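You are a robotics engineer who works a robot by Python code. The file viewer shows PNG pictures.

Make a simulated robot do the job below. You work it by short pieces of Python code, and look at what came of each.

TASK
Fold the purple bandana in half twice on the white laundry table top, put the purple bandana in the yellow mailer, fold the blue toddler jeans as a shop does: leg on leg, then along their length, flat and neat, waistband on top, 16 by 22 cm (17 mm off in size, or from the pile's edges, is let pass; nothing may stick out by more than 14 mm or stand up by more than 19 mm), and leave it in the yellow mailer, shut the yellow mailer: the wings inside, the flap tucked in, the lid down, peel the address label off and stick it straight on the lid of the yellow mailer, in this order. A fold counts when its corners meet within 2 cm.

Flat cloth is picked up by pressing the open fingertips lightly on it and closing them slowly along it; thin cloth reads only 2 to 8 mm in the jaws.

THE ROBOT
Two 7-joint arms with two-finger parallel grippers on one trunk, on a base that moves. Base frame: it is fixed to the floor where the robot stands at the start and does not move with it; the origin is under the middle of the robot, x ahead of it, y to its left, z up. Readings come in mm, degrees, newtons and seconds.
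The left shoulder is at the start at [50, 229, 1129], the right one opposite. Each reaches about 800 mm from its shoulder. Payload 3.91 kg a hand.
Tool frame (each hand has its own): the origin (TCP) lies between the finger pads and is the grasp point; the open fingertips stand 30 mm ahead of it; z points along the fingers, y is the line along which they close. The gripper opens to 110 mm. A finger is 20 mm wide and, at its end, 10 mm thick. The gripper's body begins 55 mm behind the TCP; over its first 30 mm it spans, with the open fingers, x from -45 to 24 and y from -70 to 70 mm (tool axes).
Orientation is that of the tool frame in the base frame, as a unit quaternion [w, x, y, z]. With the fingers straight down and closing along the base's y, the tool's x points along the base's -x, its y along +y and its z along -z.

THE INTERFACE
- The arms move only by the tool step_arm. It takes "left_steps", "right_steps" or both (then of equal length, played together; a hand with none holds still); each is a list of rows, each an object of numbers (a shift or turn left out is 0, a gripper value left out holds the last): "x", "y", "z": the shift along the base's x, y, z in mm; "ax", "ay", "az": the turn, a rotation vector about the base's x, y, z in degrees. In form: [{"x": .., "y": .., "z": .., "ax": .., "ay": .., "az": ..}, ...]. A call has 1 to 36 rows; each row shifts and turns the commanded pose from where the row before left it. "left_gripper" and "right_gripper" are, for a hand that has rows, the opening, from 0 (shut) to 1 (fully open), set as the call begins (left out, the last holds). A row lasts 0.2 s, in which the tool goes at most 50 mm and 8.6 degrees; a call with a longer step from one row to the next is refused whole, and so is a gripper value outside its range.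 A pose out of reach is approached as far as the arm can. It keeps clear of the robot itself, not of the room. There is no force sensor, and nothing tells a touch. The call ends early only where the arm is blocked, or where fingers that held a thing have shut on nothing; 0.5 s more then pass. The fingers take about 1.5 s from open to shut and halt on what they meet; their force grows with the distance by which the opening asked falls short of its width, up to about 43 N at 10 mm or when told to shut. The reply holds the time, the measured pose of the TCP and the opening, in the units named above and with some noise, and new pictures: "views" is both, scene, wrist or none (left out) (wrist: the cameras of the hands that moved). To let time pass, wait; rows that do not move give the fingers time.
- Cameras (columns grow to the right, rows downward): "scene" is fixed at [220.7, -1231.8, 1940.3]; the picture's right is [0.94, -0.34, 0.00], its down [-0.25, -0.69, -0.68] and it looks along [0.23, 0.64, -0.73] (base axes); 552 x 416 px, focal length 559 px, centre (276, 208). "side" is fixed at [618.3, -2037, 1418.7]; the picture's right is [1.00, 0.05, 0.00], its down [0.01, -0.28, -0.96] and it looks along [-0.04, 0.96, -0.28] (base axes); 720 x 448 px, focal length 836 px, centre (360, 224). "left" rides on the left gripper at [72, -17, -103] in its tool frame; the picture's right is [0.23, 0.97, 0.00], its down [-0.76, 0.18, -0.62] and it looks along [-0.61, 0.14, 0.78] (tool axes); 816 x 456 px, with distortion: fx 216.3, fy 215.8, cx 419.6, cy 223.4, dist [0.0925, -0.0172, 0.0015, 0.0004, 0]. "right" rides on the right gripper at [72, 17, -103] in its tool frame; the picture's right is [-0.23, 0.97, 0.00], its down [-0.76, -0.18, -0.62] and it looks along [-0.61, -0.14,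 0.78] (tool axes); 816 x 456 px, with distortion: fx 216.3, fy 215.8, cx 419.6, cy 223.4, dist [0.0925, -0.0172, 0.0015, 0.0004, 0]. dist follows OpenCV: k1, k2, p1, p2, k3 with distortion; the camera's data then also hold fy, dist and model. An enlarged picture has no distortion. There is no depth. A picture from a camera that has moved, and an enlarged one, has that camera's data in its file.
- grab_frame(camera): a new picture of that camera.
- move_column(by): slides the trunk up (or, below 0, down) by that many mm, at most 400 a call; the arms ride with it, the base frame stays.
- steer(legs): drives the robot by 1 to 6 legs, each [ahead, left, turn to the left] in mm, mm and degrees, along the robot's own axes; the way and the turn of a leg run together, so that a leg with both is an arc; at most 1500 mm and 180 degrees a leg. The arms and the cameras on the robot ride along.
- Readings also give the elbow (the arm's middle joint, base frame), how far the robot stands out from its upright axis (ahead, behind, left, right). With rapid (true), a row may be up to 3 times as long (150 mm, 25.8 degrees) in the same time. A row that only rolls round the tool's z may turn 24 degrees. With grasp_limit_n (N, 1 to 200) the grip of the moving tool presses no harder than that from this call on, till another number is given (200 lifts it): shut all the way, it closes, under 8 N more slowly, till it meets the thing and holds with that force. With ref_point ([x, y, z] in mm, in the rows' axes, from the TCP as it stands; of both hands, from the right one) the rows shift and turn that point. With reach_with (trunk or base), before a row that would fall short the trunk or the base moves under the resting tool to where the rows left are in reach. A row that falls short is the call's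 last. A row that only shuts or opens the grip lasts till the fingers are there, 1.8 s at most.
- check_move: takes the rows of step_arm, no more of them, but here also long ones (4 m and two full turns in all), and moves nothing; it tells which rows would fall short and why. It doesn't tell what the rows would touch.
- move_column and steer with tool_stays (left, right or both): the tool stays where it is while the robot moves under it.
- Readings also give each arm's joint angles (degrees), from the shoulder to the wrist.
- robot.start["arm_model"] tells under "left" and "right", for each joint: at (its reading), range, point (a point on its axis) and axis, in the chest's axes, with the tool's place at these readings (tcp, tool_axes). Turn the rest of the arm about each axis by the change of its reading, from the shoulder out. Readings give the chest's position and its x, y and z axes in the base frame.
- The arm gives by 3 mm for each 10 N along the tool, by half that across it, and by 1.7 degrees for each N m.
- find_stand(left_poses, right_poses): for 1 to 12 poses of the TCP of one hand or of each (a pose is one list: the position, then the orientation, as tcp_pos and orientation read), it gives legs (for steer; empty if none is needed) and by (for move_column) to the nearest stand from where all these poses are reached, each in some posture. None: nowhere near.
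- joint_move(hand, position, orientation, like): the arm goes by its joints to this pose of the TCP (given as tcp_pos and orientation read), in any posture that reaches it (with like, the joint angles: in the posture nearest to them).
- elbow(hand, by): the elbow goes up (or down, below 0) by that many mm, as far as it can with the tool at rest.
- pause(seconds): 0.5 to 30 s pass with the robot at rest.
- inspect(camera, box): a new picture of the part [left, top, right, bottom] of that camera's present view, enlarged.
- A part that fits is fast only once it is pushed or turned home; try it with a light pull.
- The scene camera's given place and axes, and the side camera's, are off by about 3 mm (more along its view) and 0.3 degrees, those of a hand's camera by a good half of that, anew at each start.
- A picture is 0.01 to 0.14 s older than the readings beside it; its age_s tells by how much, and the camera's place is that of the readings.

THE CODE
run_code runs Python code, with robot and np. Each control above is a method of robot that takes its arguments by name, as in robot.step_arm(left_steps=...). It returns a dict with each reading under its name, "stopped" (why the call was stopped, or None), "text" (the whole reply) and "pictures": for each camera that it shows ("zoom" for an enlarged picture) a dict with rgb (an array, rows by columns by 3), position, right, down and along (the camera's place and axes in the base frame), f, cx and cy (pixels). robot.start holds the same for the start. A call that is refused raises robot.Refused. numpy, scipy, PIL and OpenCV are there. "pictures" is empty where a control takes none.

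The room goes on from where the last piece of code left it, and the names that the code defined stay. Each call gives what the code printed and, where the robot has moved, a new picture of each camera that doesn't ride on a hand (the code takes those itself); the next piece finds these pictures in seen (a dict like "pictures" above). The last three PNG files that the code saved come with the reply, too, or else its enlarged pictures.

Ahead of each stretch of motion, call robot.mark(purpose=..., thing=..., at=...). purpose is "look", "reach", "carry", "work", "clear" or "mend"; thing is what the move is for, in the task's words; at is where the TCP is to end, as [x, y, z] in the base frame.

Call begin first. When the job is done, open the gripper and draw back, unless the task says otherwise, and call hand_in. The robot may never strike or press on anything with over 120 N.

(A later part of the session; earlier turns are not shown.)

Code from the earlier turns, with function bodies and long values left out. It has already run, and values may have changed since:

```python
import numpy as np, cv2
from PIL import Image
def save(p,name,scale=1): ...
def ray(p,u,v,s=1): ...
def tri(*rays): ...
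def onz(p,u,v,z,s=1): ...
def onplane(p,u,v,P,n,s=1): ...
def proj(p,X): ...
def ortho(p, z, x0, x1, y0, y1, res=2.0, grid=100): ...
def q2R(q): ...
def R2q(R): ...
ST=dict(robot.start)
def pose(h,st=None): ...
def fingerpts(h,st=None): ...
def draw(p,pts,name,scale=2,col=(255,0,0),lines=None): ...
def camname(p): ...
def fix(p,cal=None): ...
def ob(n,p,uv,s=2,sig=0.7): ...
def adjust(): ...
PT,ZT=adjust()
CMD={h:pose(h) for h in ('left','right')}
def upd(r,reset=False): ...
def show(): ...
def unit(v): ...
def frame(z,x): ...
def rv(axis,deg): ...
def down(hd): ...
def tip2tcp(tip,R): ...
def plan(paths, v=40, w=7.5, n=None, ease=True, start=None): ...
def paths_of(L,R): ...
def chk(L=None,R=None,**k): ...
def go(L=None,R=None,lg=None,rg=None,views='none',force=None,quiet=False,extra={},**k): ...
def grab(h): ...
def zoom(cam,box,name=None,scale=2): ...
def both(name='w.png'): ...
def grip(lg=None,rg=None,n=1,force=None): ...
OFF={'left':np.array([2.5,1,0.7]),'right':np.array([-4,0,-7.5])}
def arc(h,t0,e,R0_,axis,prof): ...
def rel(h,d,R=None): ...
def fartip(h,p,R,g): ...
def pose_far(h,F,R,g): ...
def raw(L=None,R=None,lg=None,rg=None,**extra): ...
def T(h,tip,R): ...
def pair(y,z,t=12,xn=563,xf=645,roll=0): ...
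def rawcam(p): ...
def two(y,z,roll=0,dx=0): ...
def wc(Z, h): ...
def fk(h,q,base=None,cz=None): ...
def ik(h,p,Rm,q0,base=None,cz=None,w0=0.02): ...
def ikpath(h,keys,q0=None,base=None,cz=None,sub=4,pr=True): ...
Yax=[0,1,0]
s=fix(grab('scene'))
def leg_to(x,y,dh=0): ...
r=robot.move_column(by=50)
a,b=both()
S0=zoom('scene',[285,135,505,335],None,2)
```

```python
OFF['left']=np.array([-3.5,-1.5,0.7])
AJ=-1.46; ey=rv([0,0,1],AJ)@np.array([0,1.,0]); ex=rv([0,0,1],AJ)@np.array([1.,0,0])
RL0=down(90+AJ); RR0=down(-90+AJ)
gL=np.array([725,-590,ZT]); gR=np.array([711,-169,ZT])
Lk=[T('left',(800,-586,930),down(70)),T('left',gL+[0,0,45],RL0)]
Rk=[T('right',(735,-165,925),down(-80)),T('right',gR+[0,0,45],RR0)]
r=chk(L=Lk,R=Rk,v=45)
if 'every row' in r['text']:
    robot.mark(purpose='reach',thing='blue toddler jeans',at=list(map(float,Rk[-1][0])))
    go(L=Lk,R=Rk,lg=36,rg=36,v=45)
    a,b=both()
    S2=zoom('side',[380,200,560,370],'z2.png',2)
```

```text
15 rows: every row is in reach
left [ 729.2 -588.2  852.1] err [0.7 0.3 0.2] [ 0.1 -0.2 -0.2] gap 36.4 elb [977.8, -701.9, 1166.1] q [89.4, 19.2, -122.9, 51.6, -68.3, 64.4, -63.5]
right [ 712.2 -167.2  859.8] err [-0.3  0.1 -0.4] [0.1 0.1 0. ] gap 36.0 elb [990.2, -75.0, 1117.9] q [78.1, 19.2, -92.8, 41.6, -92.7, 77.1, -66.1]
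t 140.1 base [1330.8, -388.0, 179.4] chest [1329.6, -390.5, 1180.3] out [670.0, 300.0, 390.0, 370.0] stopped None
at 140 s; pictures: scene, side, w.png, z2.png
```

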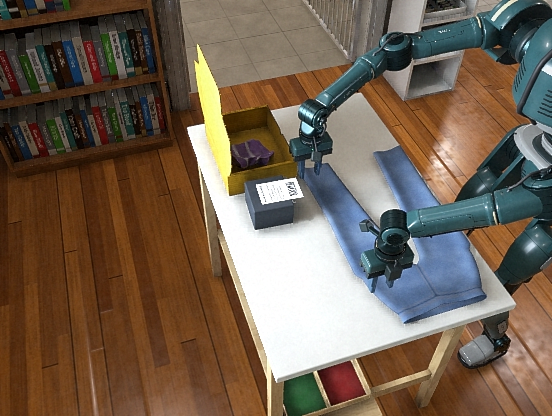

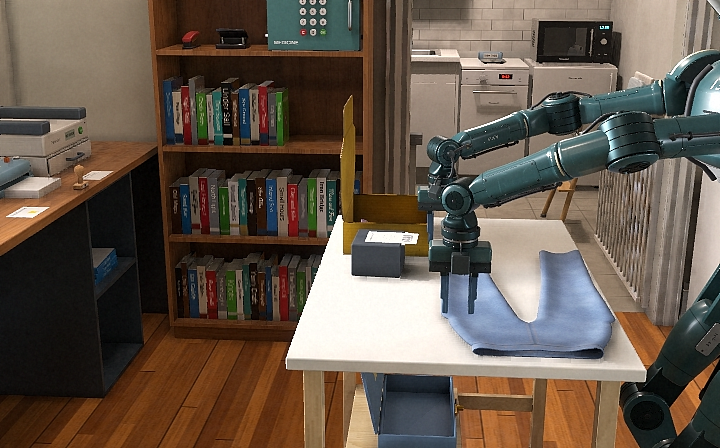

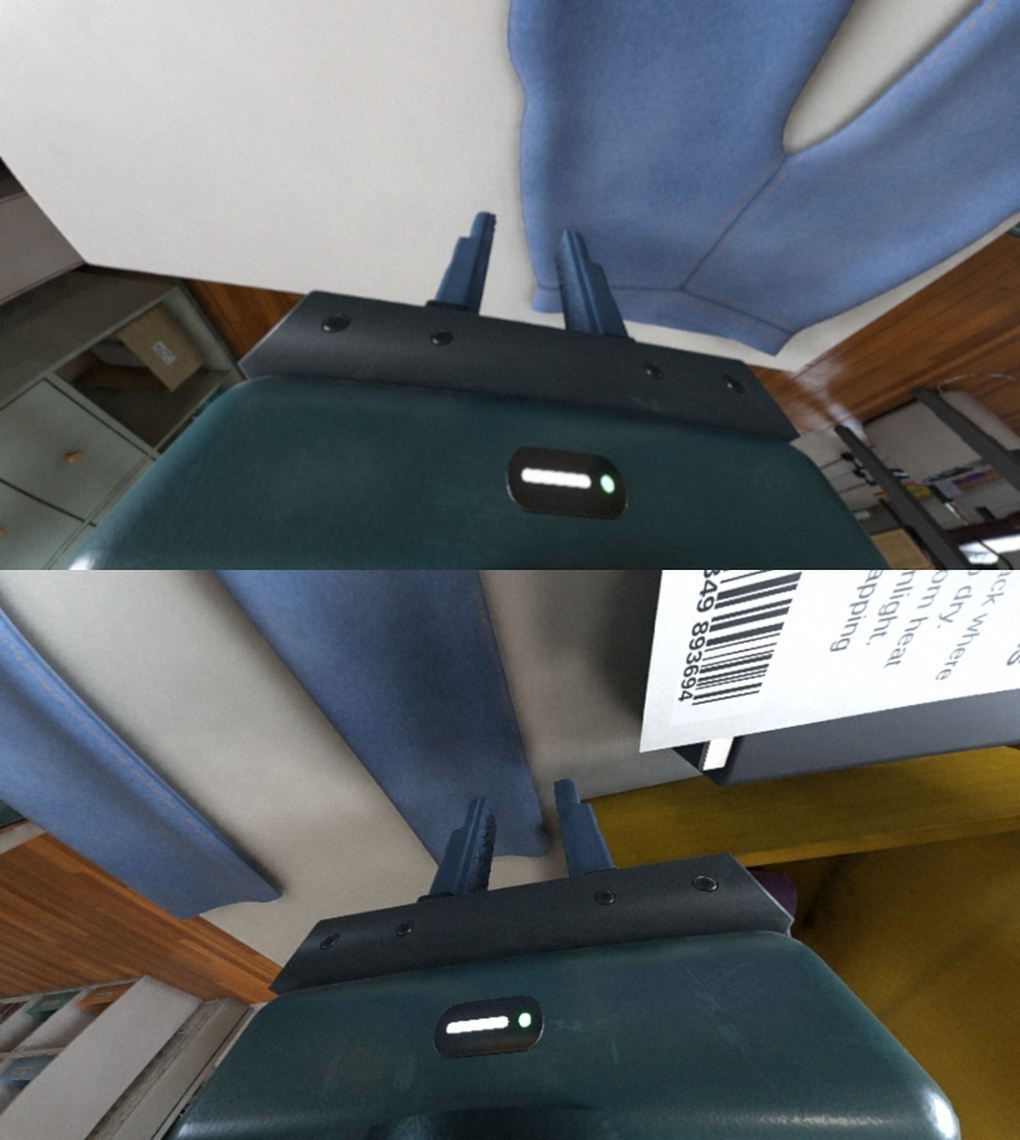

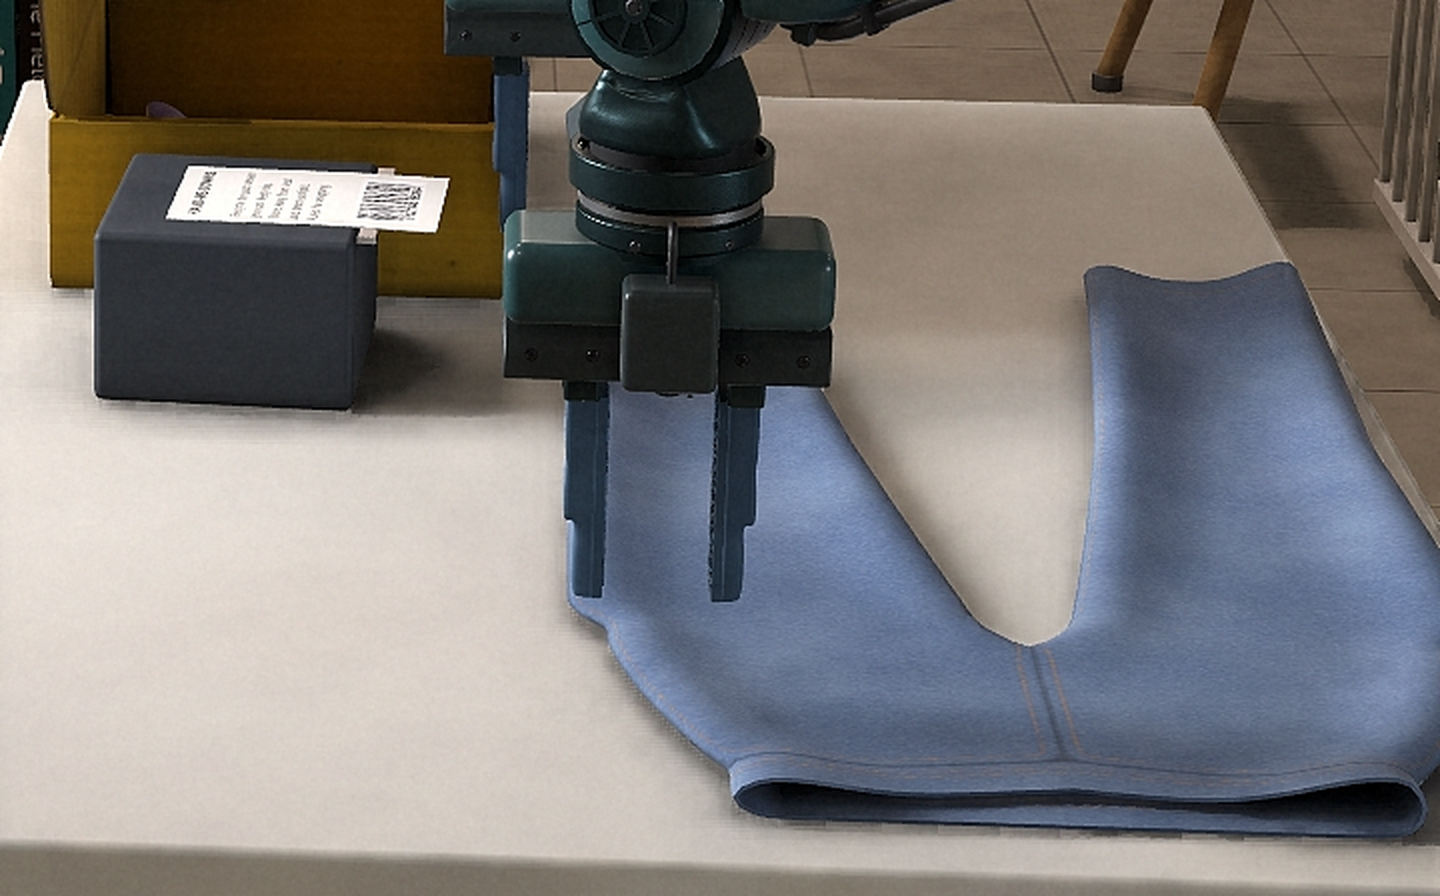

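```python
def foot(h,pic,z,half=70,res=0.25,gap=None,P=None):
    p,Rm=pose(h) if P is None else P; gap=ST[h+'_finger_gap'] if gap is None else gap
    tip=p+30*Rm[:,2]+OFF[h]; x0,x1,y0,y1=tip[0]-half,tip[0]+half,tip[1]-half,tip[1]+half
    im=ortho(wc(pic,h),z,x0,x1,y0,y1,res=res,grid=20)
    for s_ in (1,-1):
        c=[tip+Rm[:,0]*i+Rm[:,1]*s_*j for i,j in ((-10,gap/2),(10,gap/2),(10,gap/2+10),(-10,gap/2+10))]
        cv2.polylines(im,[np.array([[(y1-k[1])/res,(x1-k[0])/res] for k in c]).astype(np.int32)],True,(255,0,255),1)
    return im
Image.fromarray(np.hstack([foot('left',a,ZT+9),foot('right',b,ZT+9)])).save('z1.png')
q=wc(b,'right'); print('label corner',onz(q,640/1.25,(751-570)/1.25,853))
```

```text
label corner [ 658.  -197.7  853. ]
at 140 s; pictures: z1.png
```

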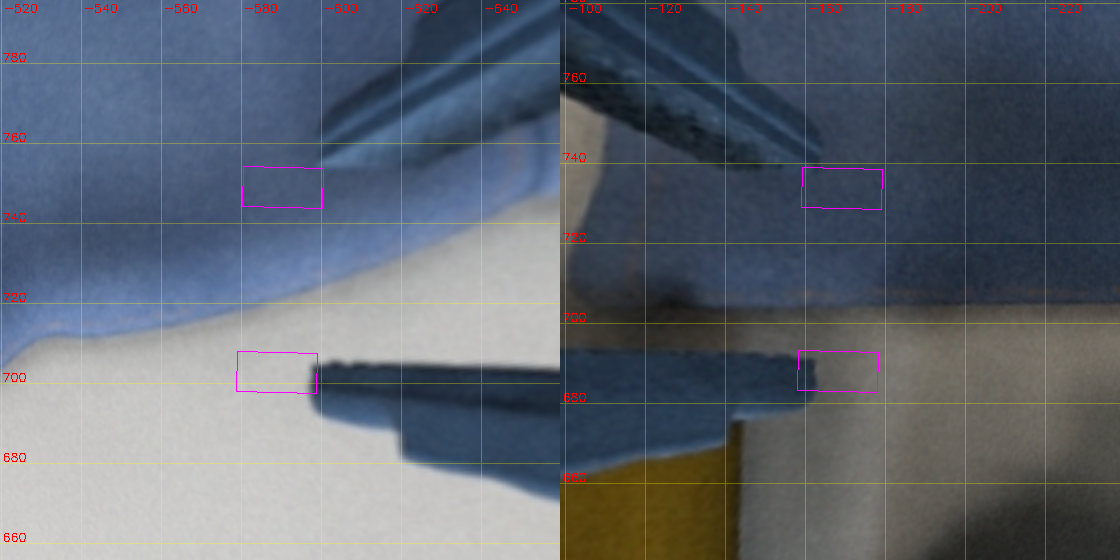

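```python
pL=CMD['left'][0]+[-2,0,0]; pR=CMD['right'][0]+[-2.5,0,0]
robot.mark(purpose='reach',thing='blue toddler jeans',at=[float(pR[0]),float(pR[1]),817.5])
go(L=[(np.r_[pL[:2],830],RL0),(np.r_[pL[:2],810.5],RL0)],R=[(np.r_[pR[:2],837],RR0),(np.r_[pR[:2],817.6],RR0)],v=15)
a=zoom('left',[310,100,530,270],'z1.png',1.5); b=zoom('right',[310,100,530,270],'z3.png',1.5)
S2=zoom('side',[410,260,530,370],'z2.png',1.5)
```

```text
left [ 726.8 -588.4  811.9] err [0.3 0.1 1.4] [ 0.1 -0.2 -0.2] gap 36.4 elb [977.0, -686.1, 1134.9] q [83.4, 16.1, -122.2, 44.1, -68.4, 62.4, -66.7]
right [ 710.  -167.1  819.4] err [0.  0.2 1.8] [0.1 0.1 0. ] gap 36.0 elb [990.0, -98.9, 1096.1] q [74.1, 14.6, -92.9, 32.1, -92.7, 73.3, -70.9]
t 141.5 base [1330.8, -388.0, 179.4] chest [1330.1, -390.6, 1180.4] out [680.0, 300.0, 370.0, 340.0] stopped None
at 142 s; pictures: scene, side, z1.png, z3.png, z2.png
```

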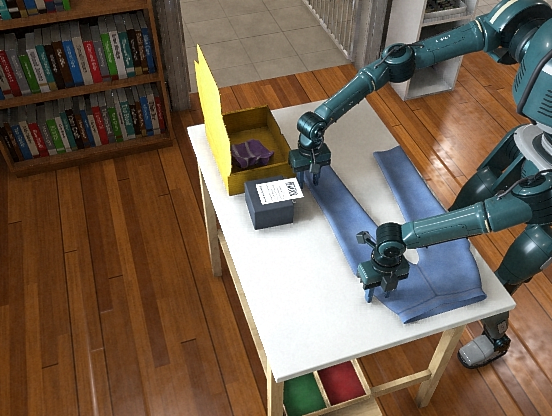

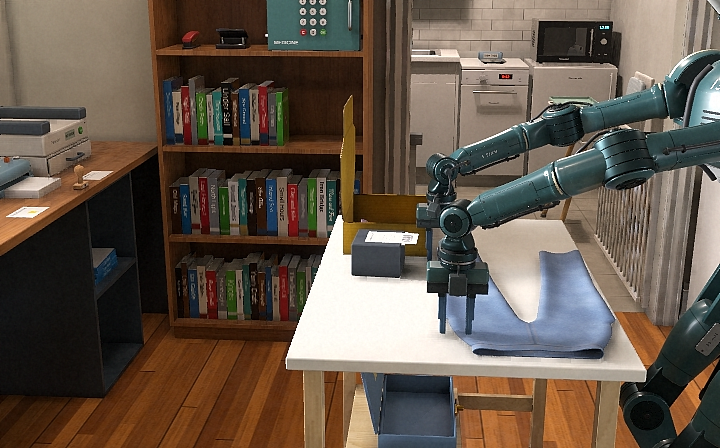

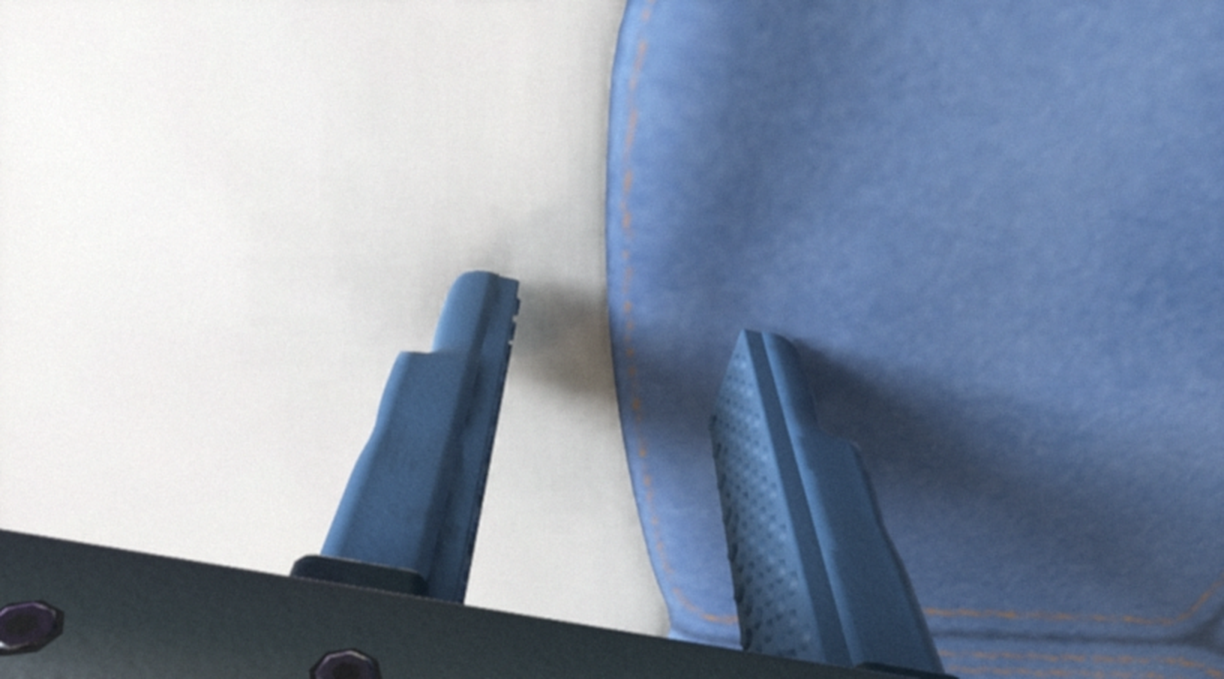

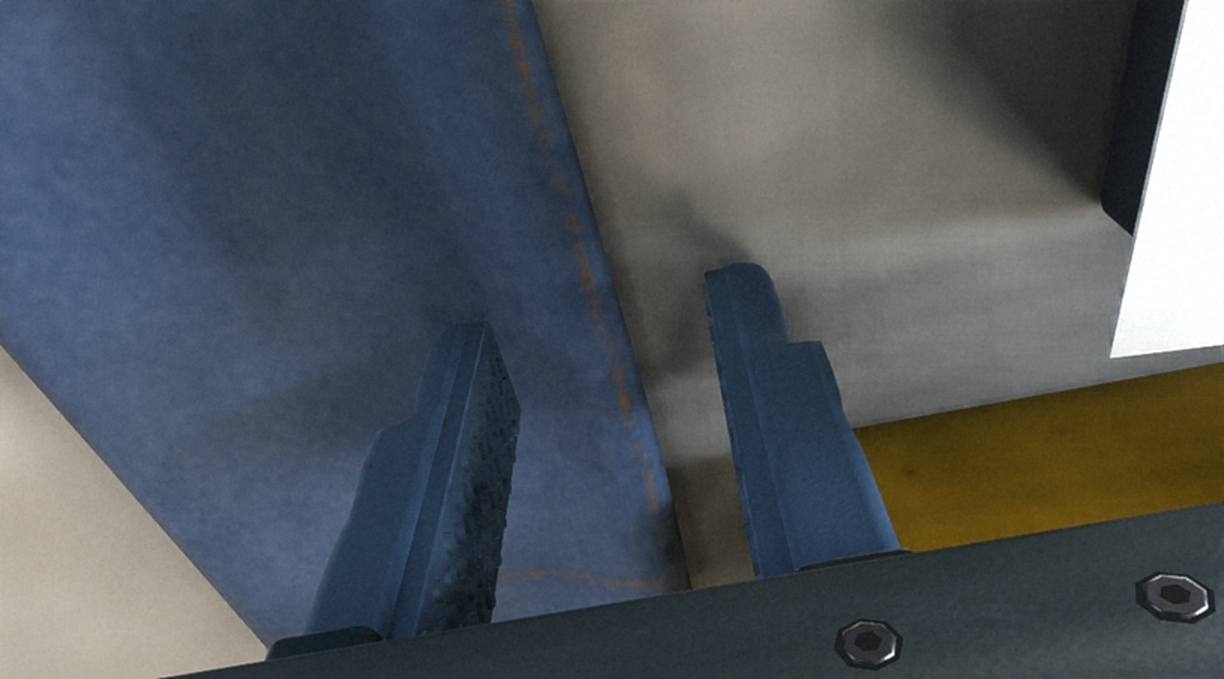

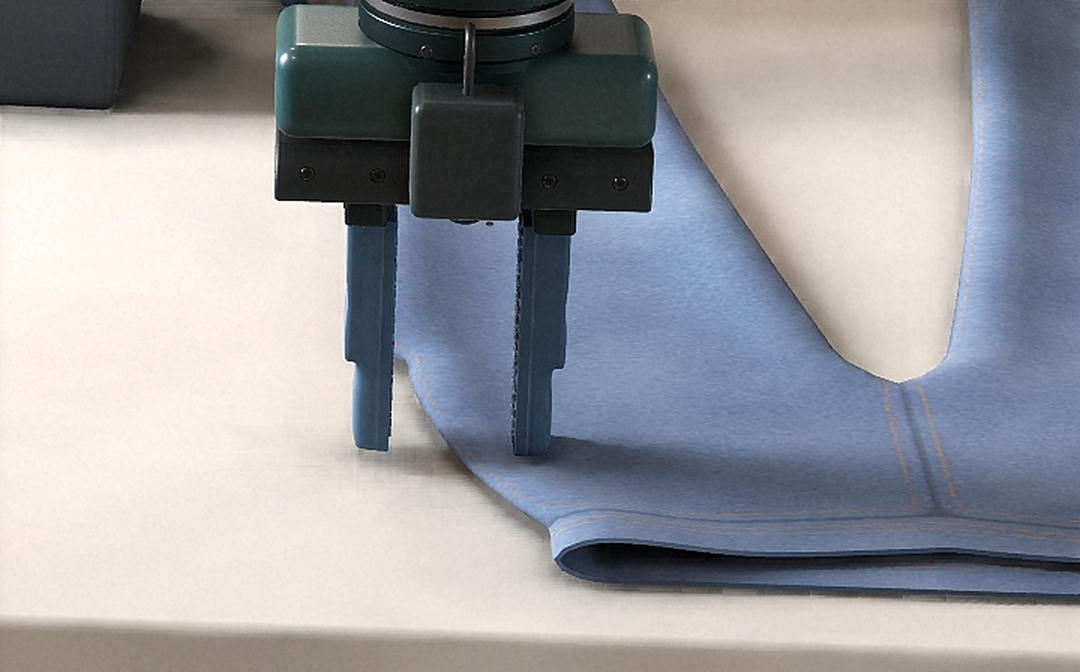

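```python
robot.mark(purpose='work',thing='blue toddler jeans',at=list(map(float,CMD['right'][0]+16.5*ex)))
cs=[12,16.5,16.5,16.5]
r=raw(L=[rel('left',c*ex+[0,0,-0.5]) for c in cs],R=[rel('right',c*ex+[0,0,-0.4]) for c in cs],lg=0,rg=0)
a=zoom('left',[310,100,530,270],'z1.png',1.5); b=zoom('right',[310,100,530,270],'z3.png',1.5)
S2=zoom('side',[410,260,530,370],'z2.png',1.5)
```

```text
left [ 743.  -588.1  812.8] err [0.  0.8 2.8] [ 0.2 -0.  -0.3] gap 2.4 elb [979.0, -699.9, 1150.2] q [86.6, 18.8, -126.2, 52.6, -67.7, 59.0, -62.5]
right [ 726.3 -168.2  819.3] err [-0.2 -0.5  2.1] [0.  0.2 0. ] gap 3.1 elb [995.9, -70.9, 1098.1] q [74.2, 20.0, -93.7, 43.5, -93.8, 72.9, -64.8]
t 142.4 base [1330.8, -388.0, 179.4] chest [1330.3, -390.7, 1179.8] out [660.0, 300.0, 390.0, 380.0] stopped None
at 142 s; pictures: scene, side, z1.png, z3.png, z2.png
```

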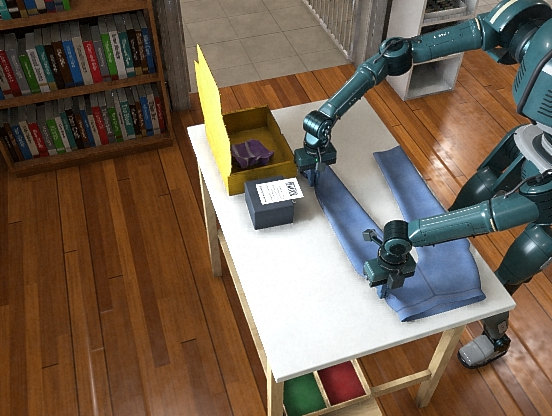

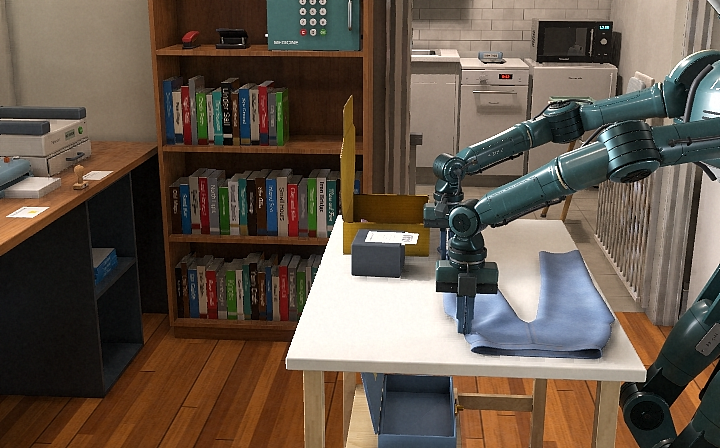

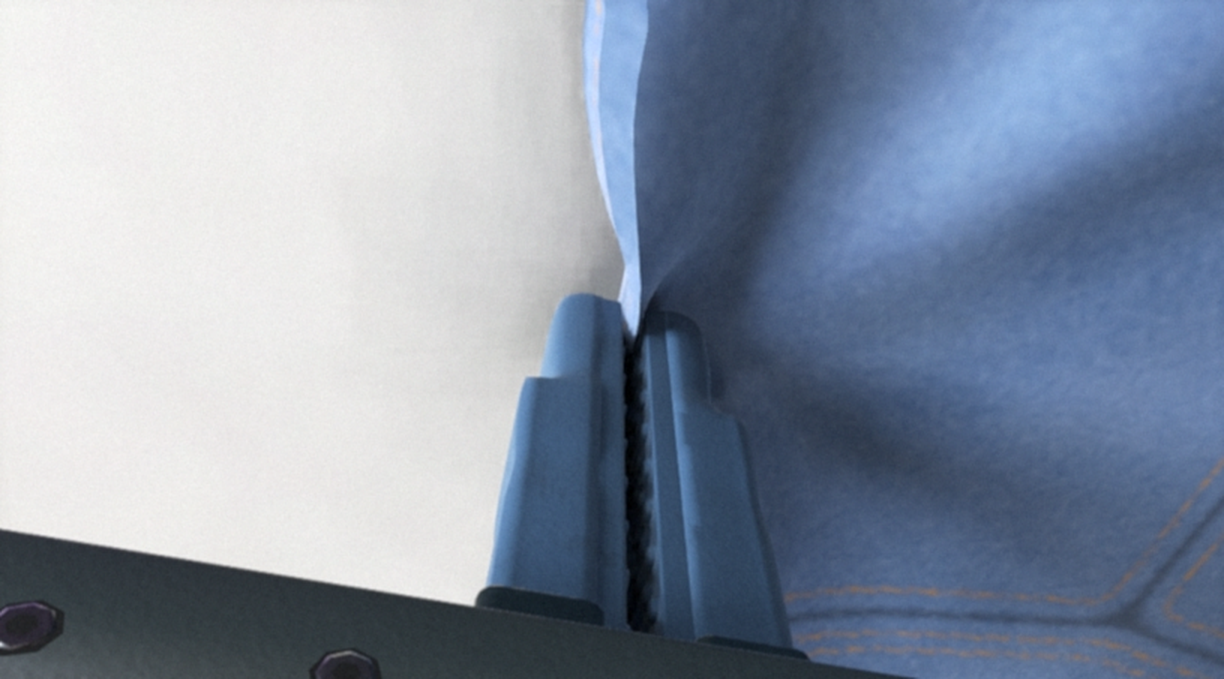

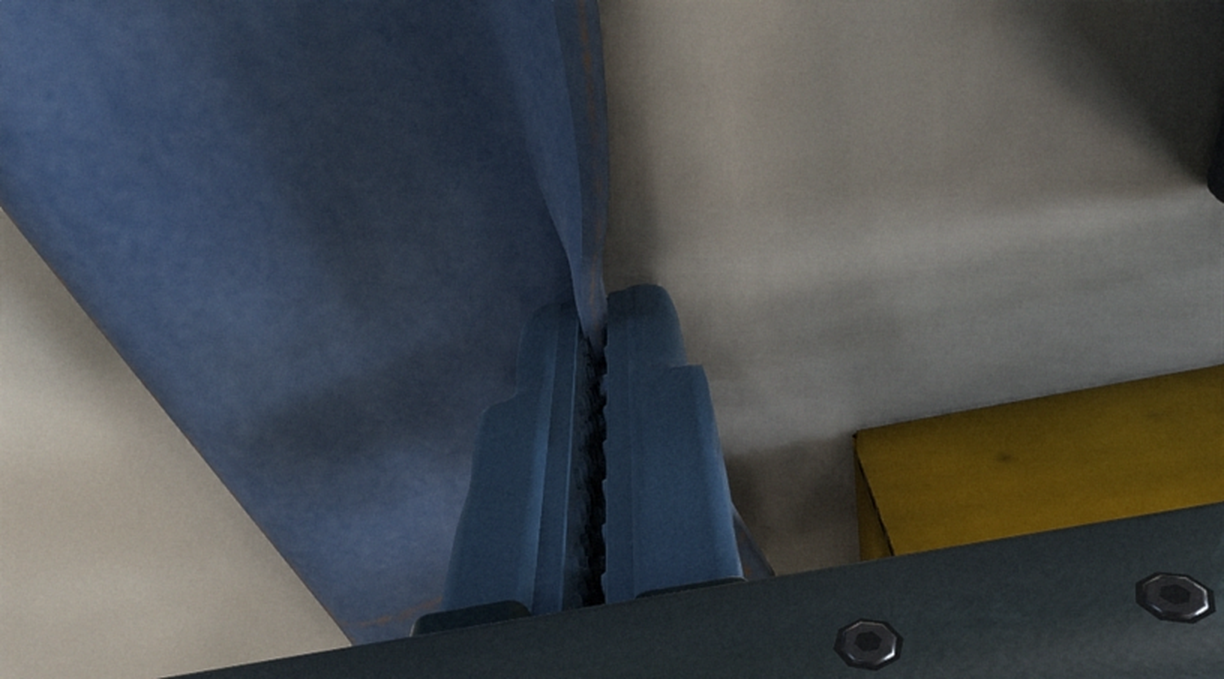

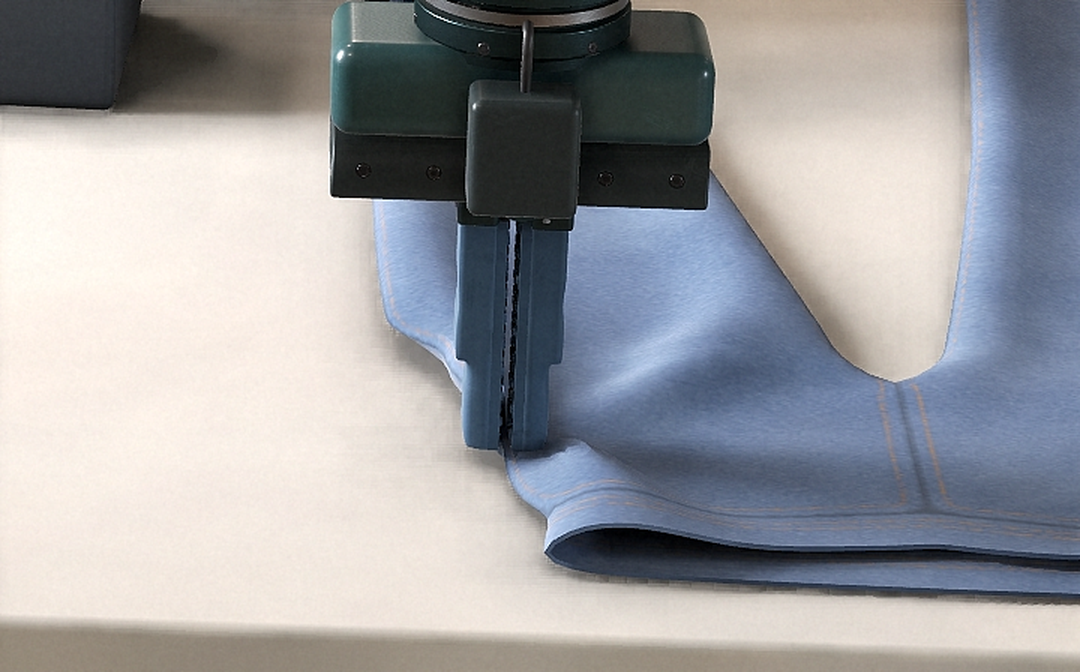

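```python
def tip(h): 
    p,Rm=pose(h); return p+30*Rm[:,2]+OFF[h]
A0=np.array([863.3,-590,ZT])
def axpt(p): return A0+ey*((np.r_[p[:2],ZT]-A0)@ey)
tL,tR=tip('left'),tip('right'); cL,cR=axpt(tL),axpt(tR); rL=(cL-tL)@ex; rR=(cR-tR)@ex
print(tL,tR,cL,cR,rL,rR)
def arcp(c,r,th,k=1.0,z0=4): 
    t=np.radians(th); return c-ex*r*np.cos(t)*(1-(1-k)*np.sin(t))+np.array([0,0,z0+k*r*np.sin(t)])
ths=[12,30,50,70,88]
Lk=[T('left',arcp(cL,rL,t,0.92),rv(ey,0)@RL0) for t in ths]
Rk=[T('right',arcp(cR,rR,t,0.92),rv(ey,0)@RR0) for t in ths]
r=chk(L=Lk,R=Rk,v=22)
if 'every row' in r['text']:
    robot.mark(purpose='work',thing='blue toddler jeans',at=list(map(float,Rk[-1][0])))
    go(L=Lk,R=Rk,v=22)
    a,b=both()
    S1=zoom('scene',[285,115,505,335],'z1.png',2)
    S2=zoom('side',[425,215,635,370],'z2.png',2)
```

```text
[ 739.50132008 -589.51515508  783.50012001] [ 724.71514829 -169.89891985  781.70012002] [ 863.23198151 -592.66871851  777.5855992 ] [ 873.91033452 -173.70150587  777.5855992 ] 123.77084285229232 149.24363723665815
12 rows: every row is in reach
left [ 862.8 -590.8  925. ] err [0.  0.3 0.3] [ 0.1 -0.2 -0.2] gap 2.4 elb [1035.1, -804.3, 1238.0] q [106.3, 40.3, -124.0, 100.5, -80.9, 65.3, -36.5]
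right [ 870.3 -172.2  957.1] err [-0.3 -0.3  0.7] [ 0.2 -0.1  0. ] gap 3.1 elb [1062.1, 58.1, 1170.9] q [88.1, 47.8, -93.3, 102.4, -92.3, 85.8, -34.5]
t 145.3 base [1330.8, -388.0, 179.4] chest [1329.4, -390.4, 1179.3] out [520.0, 300.0, 490.0, 510.0] stopped None
at 146 s; pictures: scene, side, w.png, z1.png, z2.png
```

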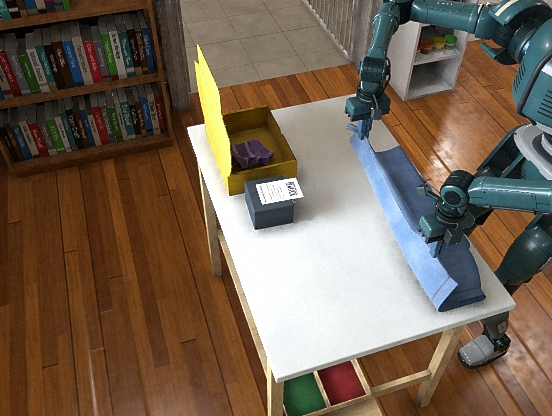

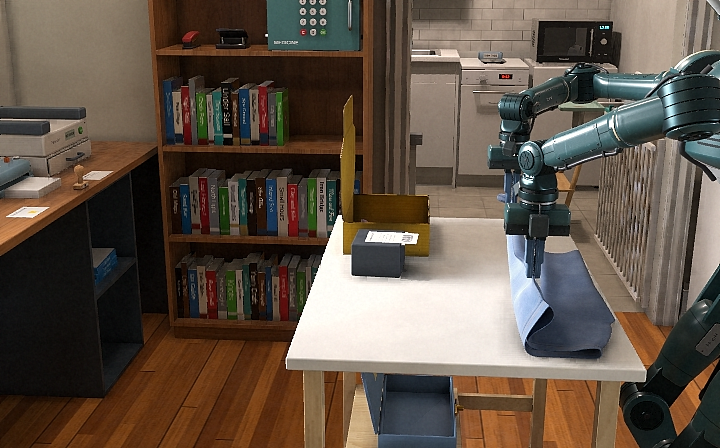

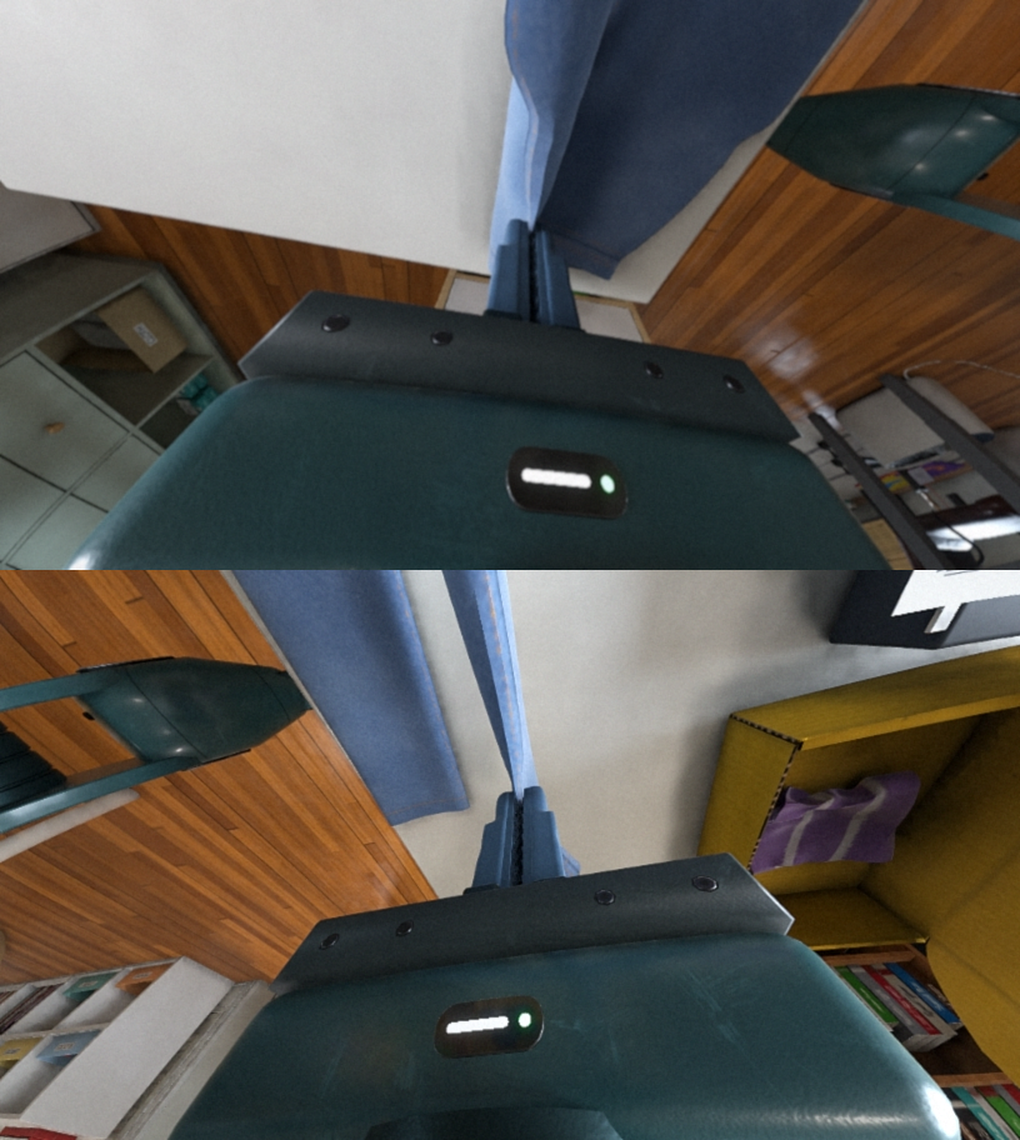

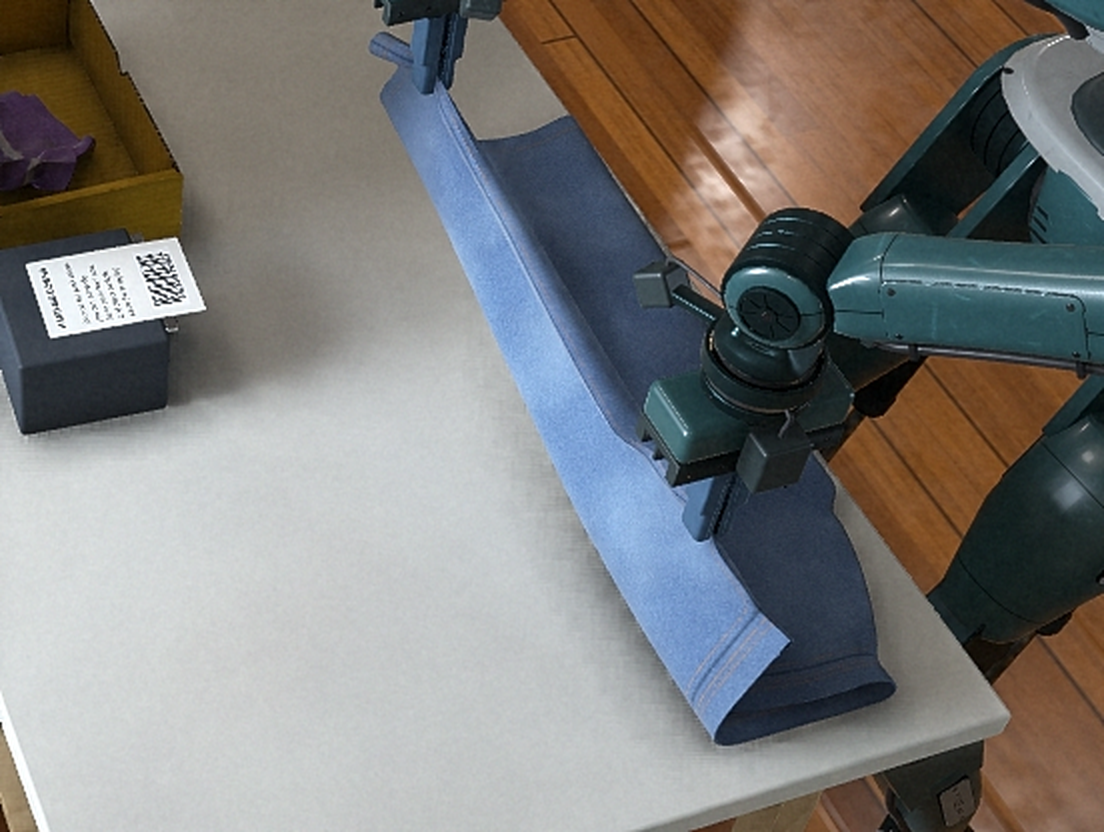

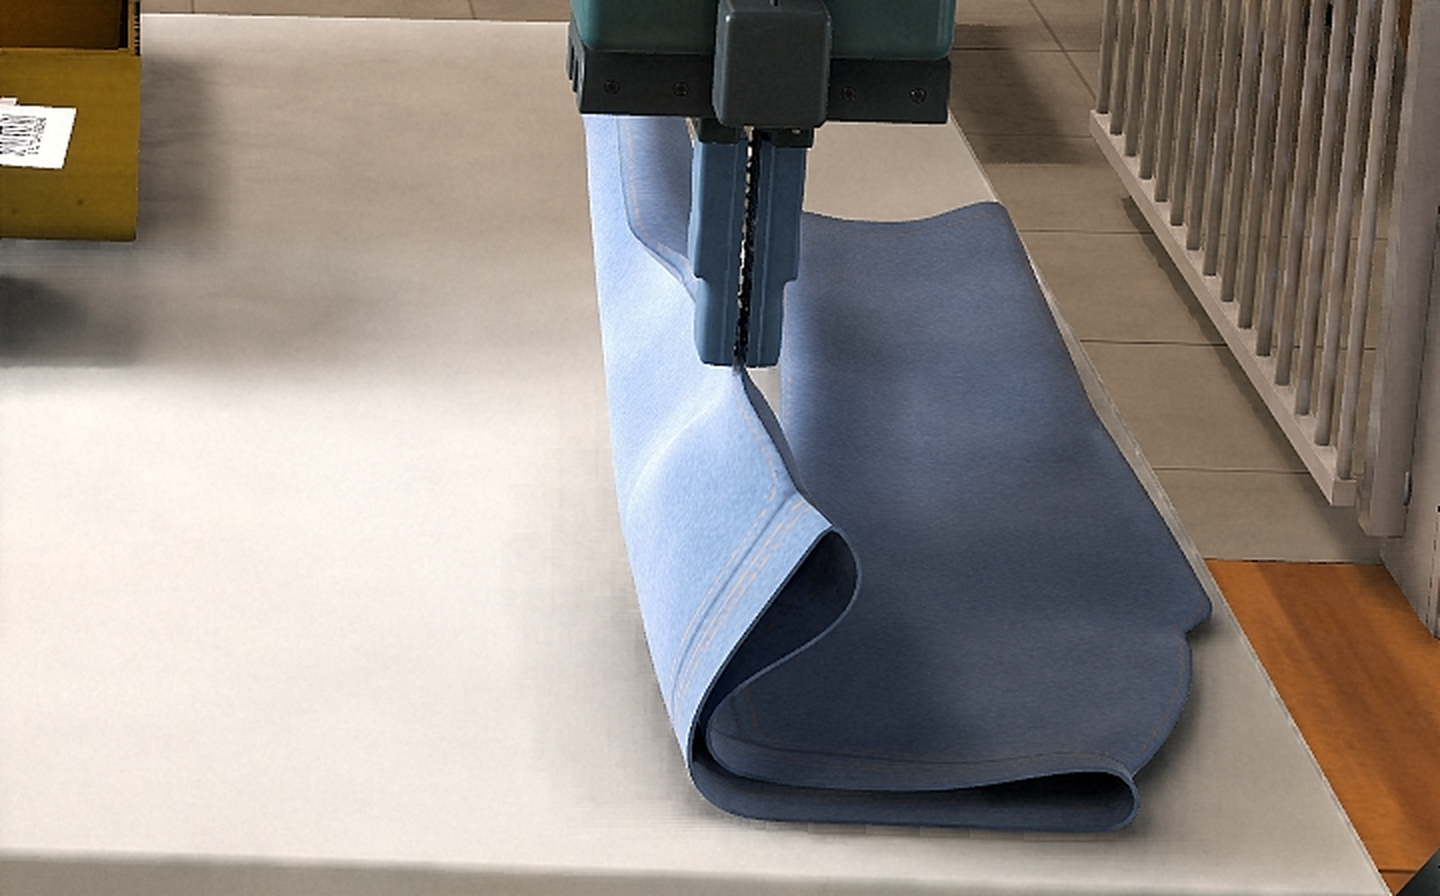

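```python
up=np.array([0,0,1.])
Lk=[T('left',cL+ex*36+up*113,rv(ey,6)@RL0),T('left',cL+ex*70+up*96,rv(ey,12)@RL0)]
Rk=[T('right',cR+ex*43+up*132,rv(ey,6)@RR0),T('right',cR+ex*84+up*113,rv(ey,12)@RR0)]
r=chk(L=Lk,R=Rk,v=20)
if 'every row' in r['text']:
    robot.mark(purpose='work',thing='blue toddler jeans',at=list(map(float,Rk[-1][0])))
    go(L=Lk,R=Rk,v=20)
    a,b=both()
    S1=zoom('scene',[305,115,525,335],'z1.png',2)
    S2=zoom('side',[460,215,660,370],'z2.png',2)
```

```text
7 rows: every row is in reach
left [ 943.  -592.8  903.2] err [0.1 0.3 1. ] [ 0.2 -0.1 -0.2] gap 2.4 elb [1074.1, -851.1, 1216.9] q [103.4, 52.0, -125.3, 126.7, -111.2, 62.3, -11.4]
right [ 965.5 -174.   928.1] err [-0.1  0.3  0.6] [ 0.1 -0.2  0.2] gap 3.1 elb [1115.2, 100.0, 1161.0] q [84.3, 60.3, -98.6, 131.8, -112.9, 78.7, -14.9]
t 147.6 base [1330.8, -388.0, 179.4] chest [1329.6, -390.6, 1180.5] out [430.0, 300.0, 530.0, 550.0] stopped None
at 148 s; pictures: scene, side, w.png, z1.png, z2.png
```

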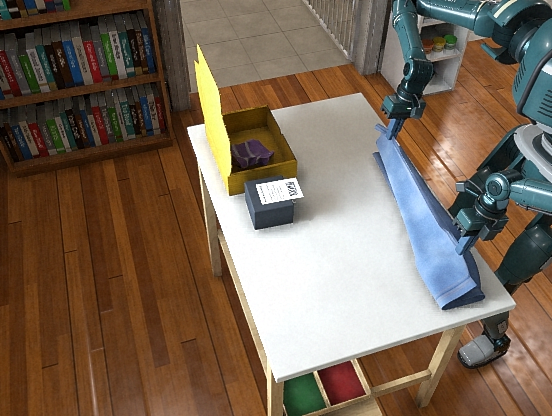

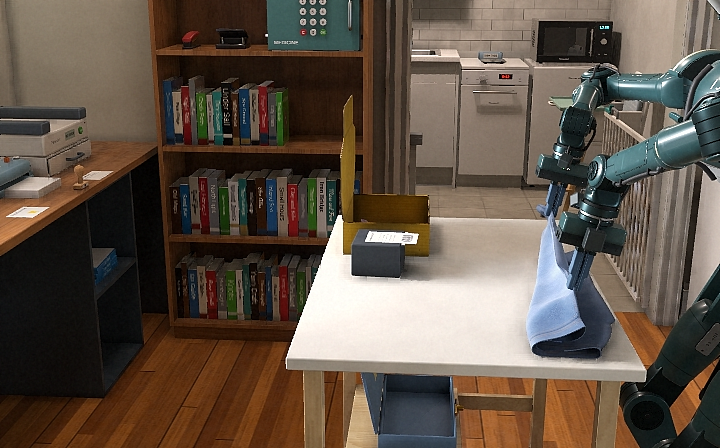

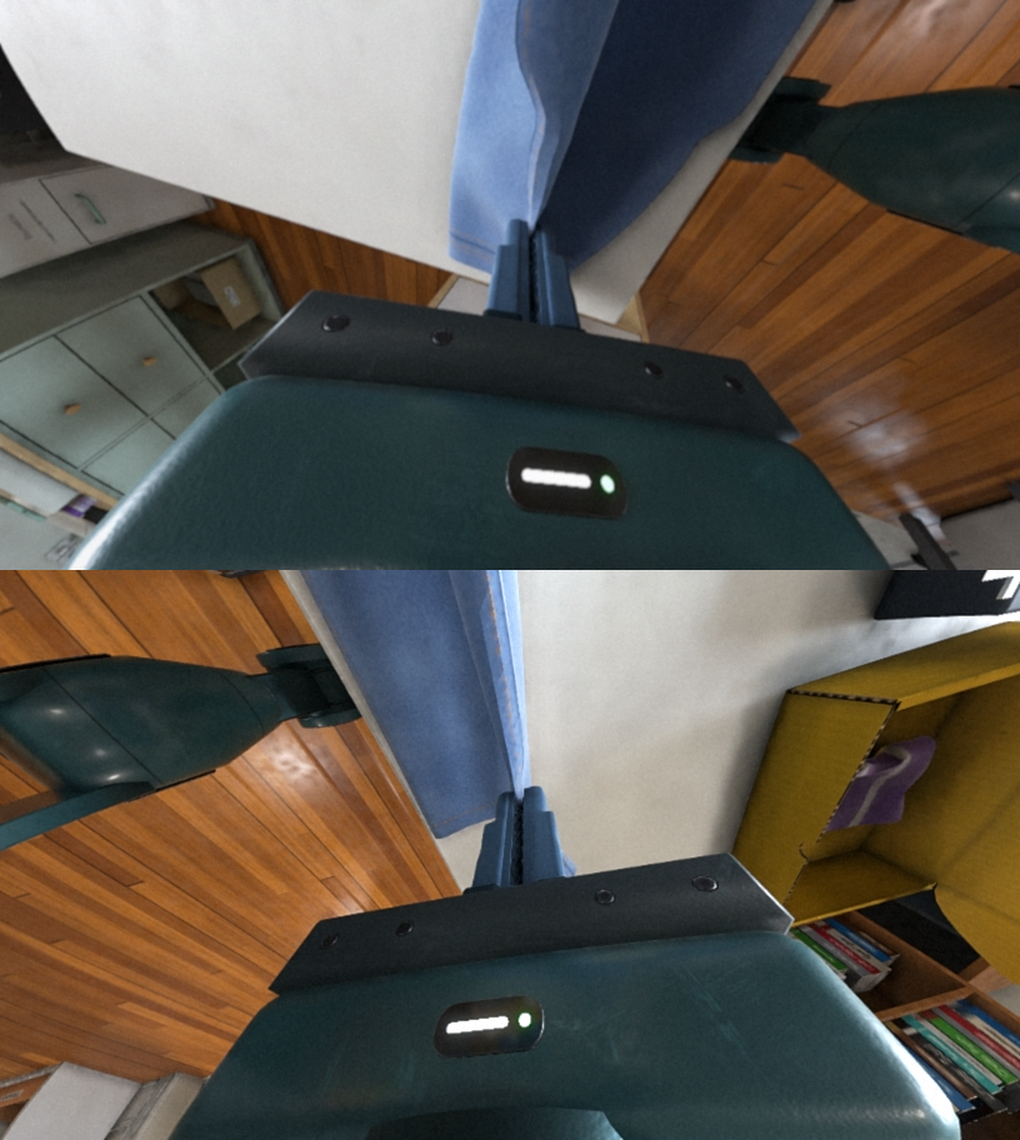

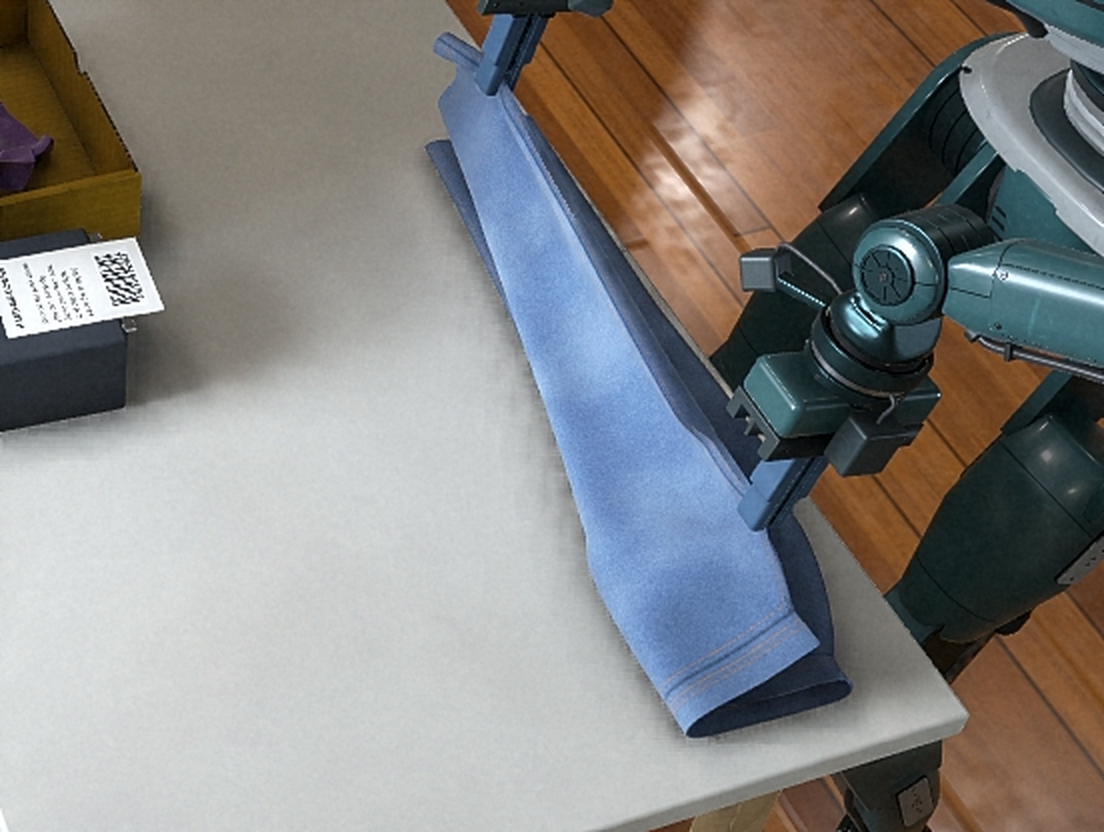

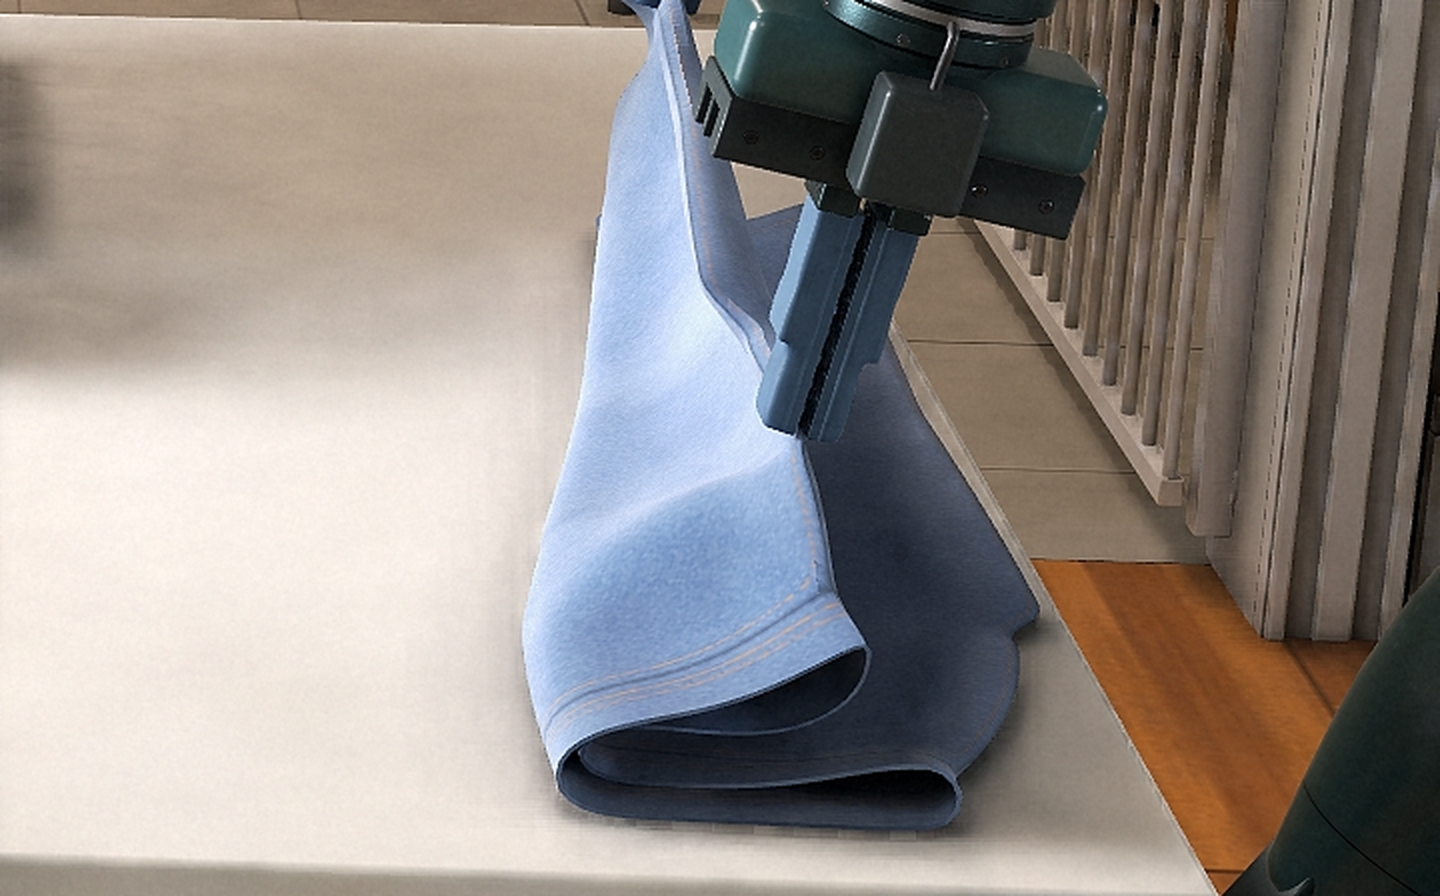

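```python
print('upper cuff inner',tri(ray(S1,438,102,2),ray(S2,617,108,2)))
print('lower cuff inner',onz(S1,425,148,786,2))
print('waist near',tri(ray(S1,852,686,2),ray(S2,962,798,2)))
print('waist upper',tri(ray(S1,820,645,2),ray(S2,867,648,2)))
print('waist fold',tri(ray(S1,688,736,2),ray(S2,557,782,2)))
print('hip near',onz(S2,1039,612,786,2))
print(tip('left'),tip('right'))
S3=zoom('side',[500,170,620,290],'z2.png',2)
b=zoom('right',[250,0,560,260],'z1.png',1.5)
```

```text
upper cuff inner (array([954.9, -95.3, 823.1]), [5.0, 5.0])
lower cuff inner [ 937.2 -109.   786. ]
waist near (array([ 972. , -671.1,  781.9]), [3.7, 3.7])
waist upper (array([ 942.7, -658.5,  825.2]), [3.7, 3.7])
waist fold (array([ 850. , -669.4,  783.7]), [3.5, 3.5])
hip near [1031.9 -529.4  786. ]
[ 933.29903646 -594.00073091  874.5493869 ] [ 957.88367681 -175.50820707  891.13073365]
at 148 s; pictures: z2.png, z1.png
```

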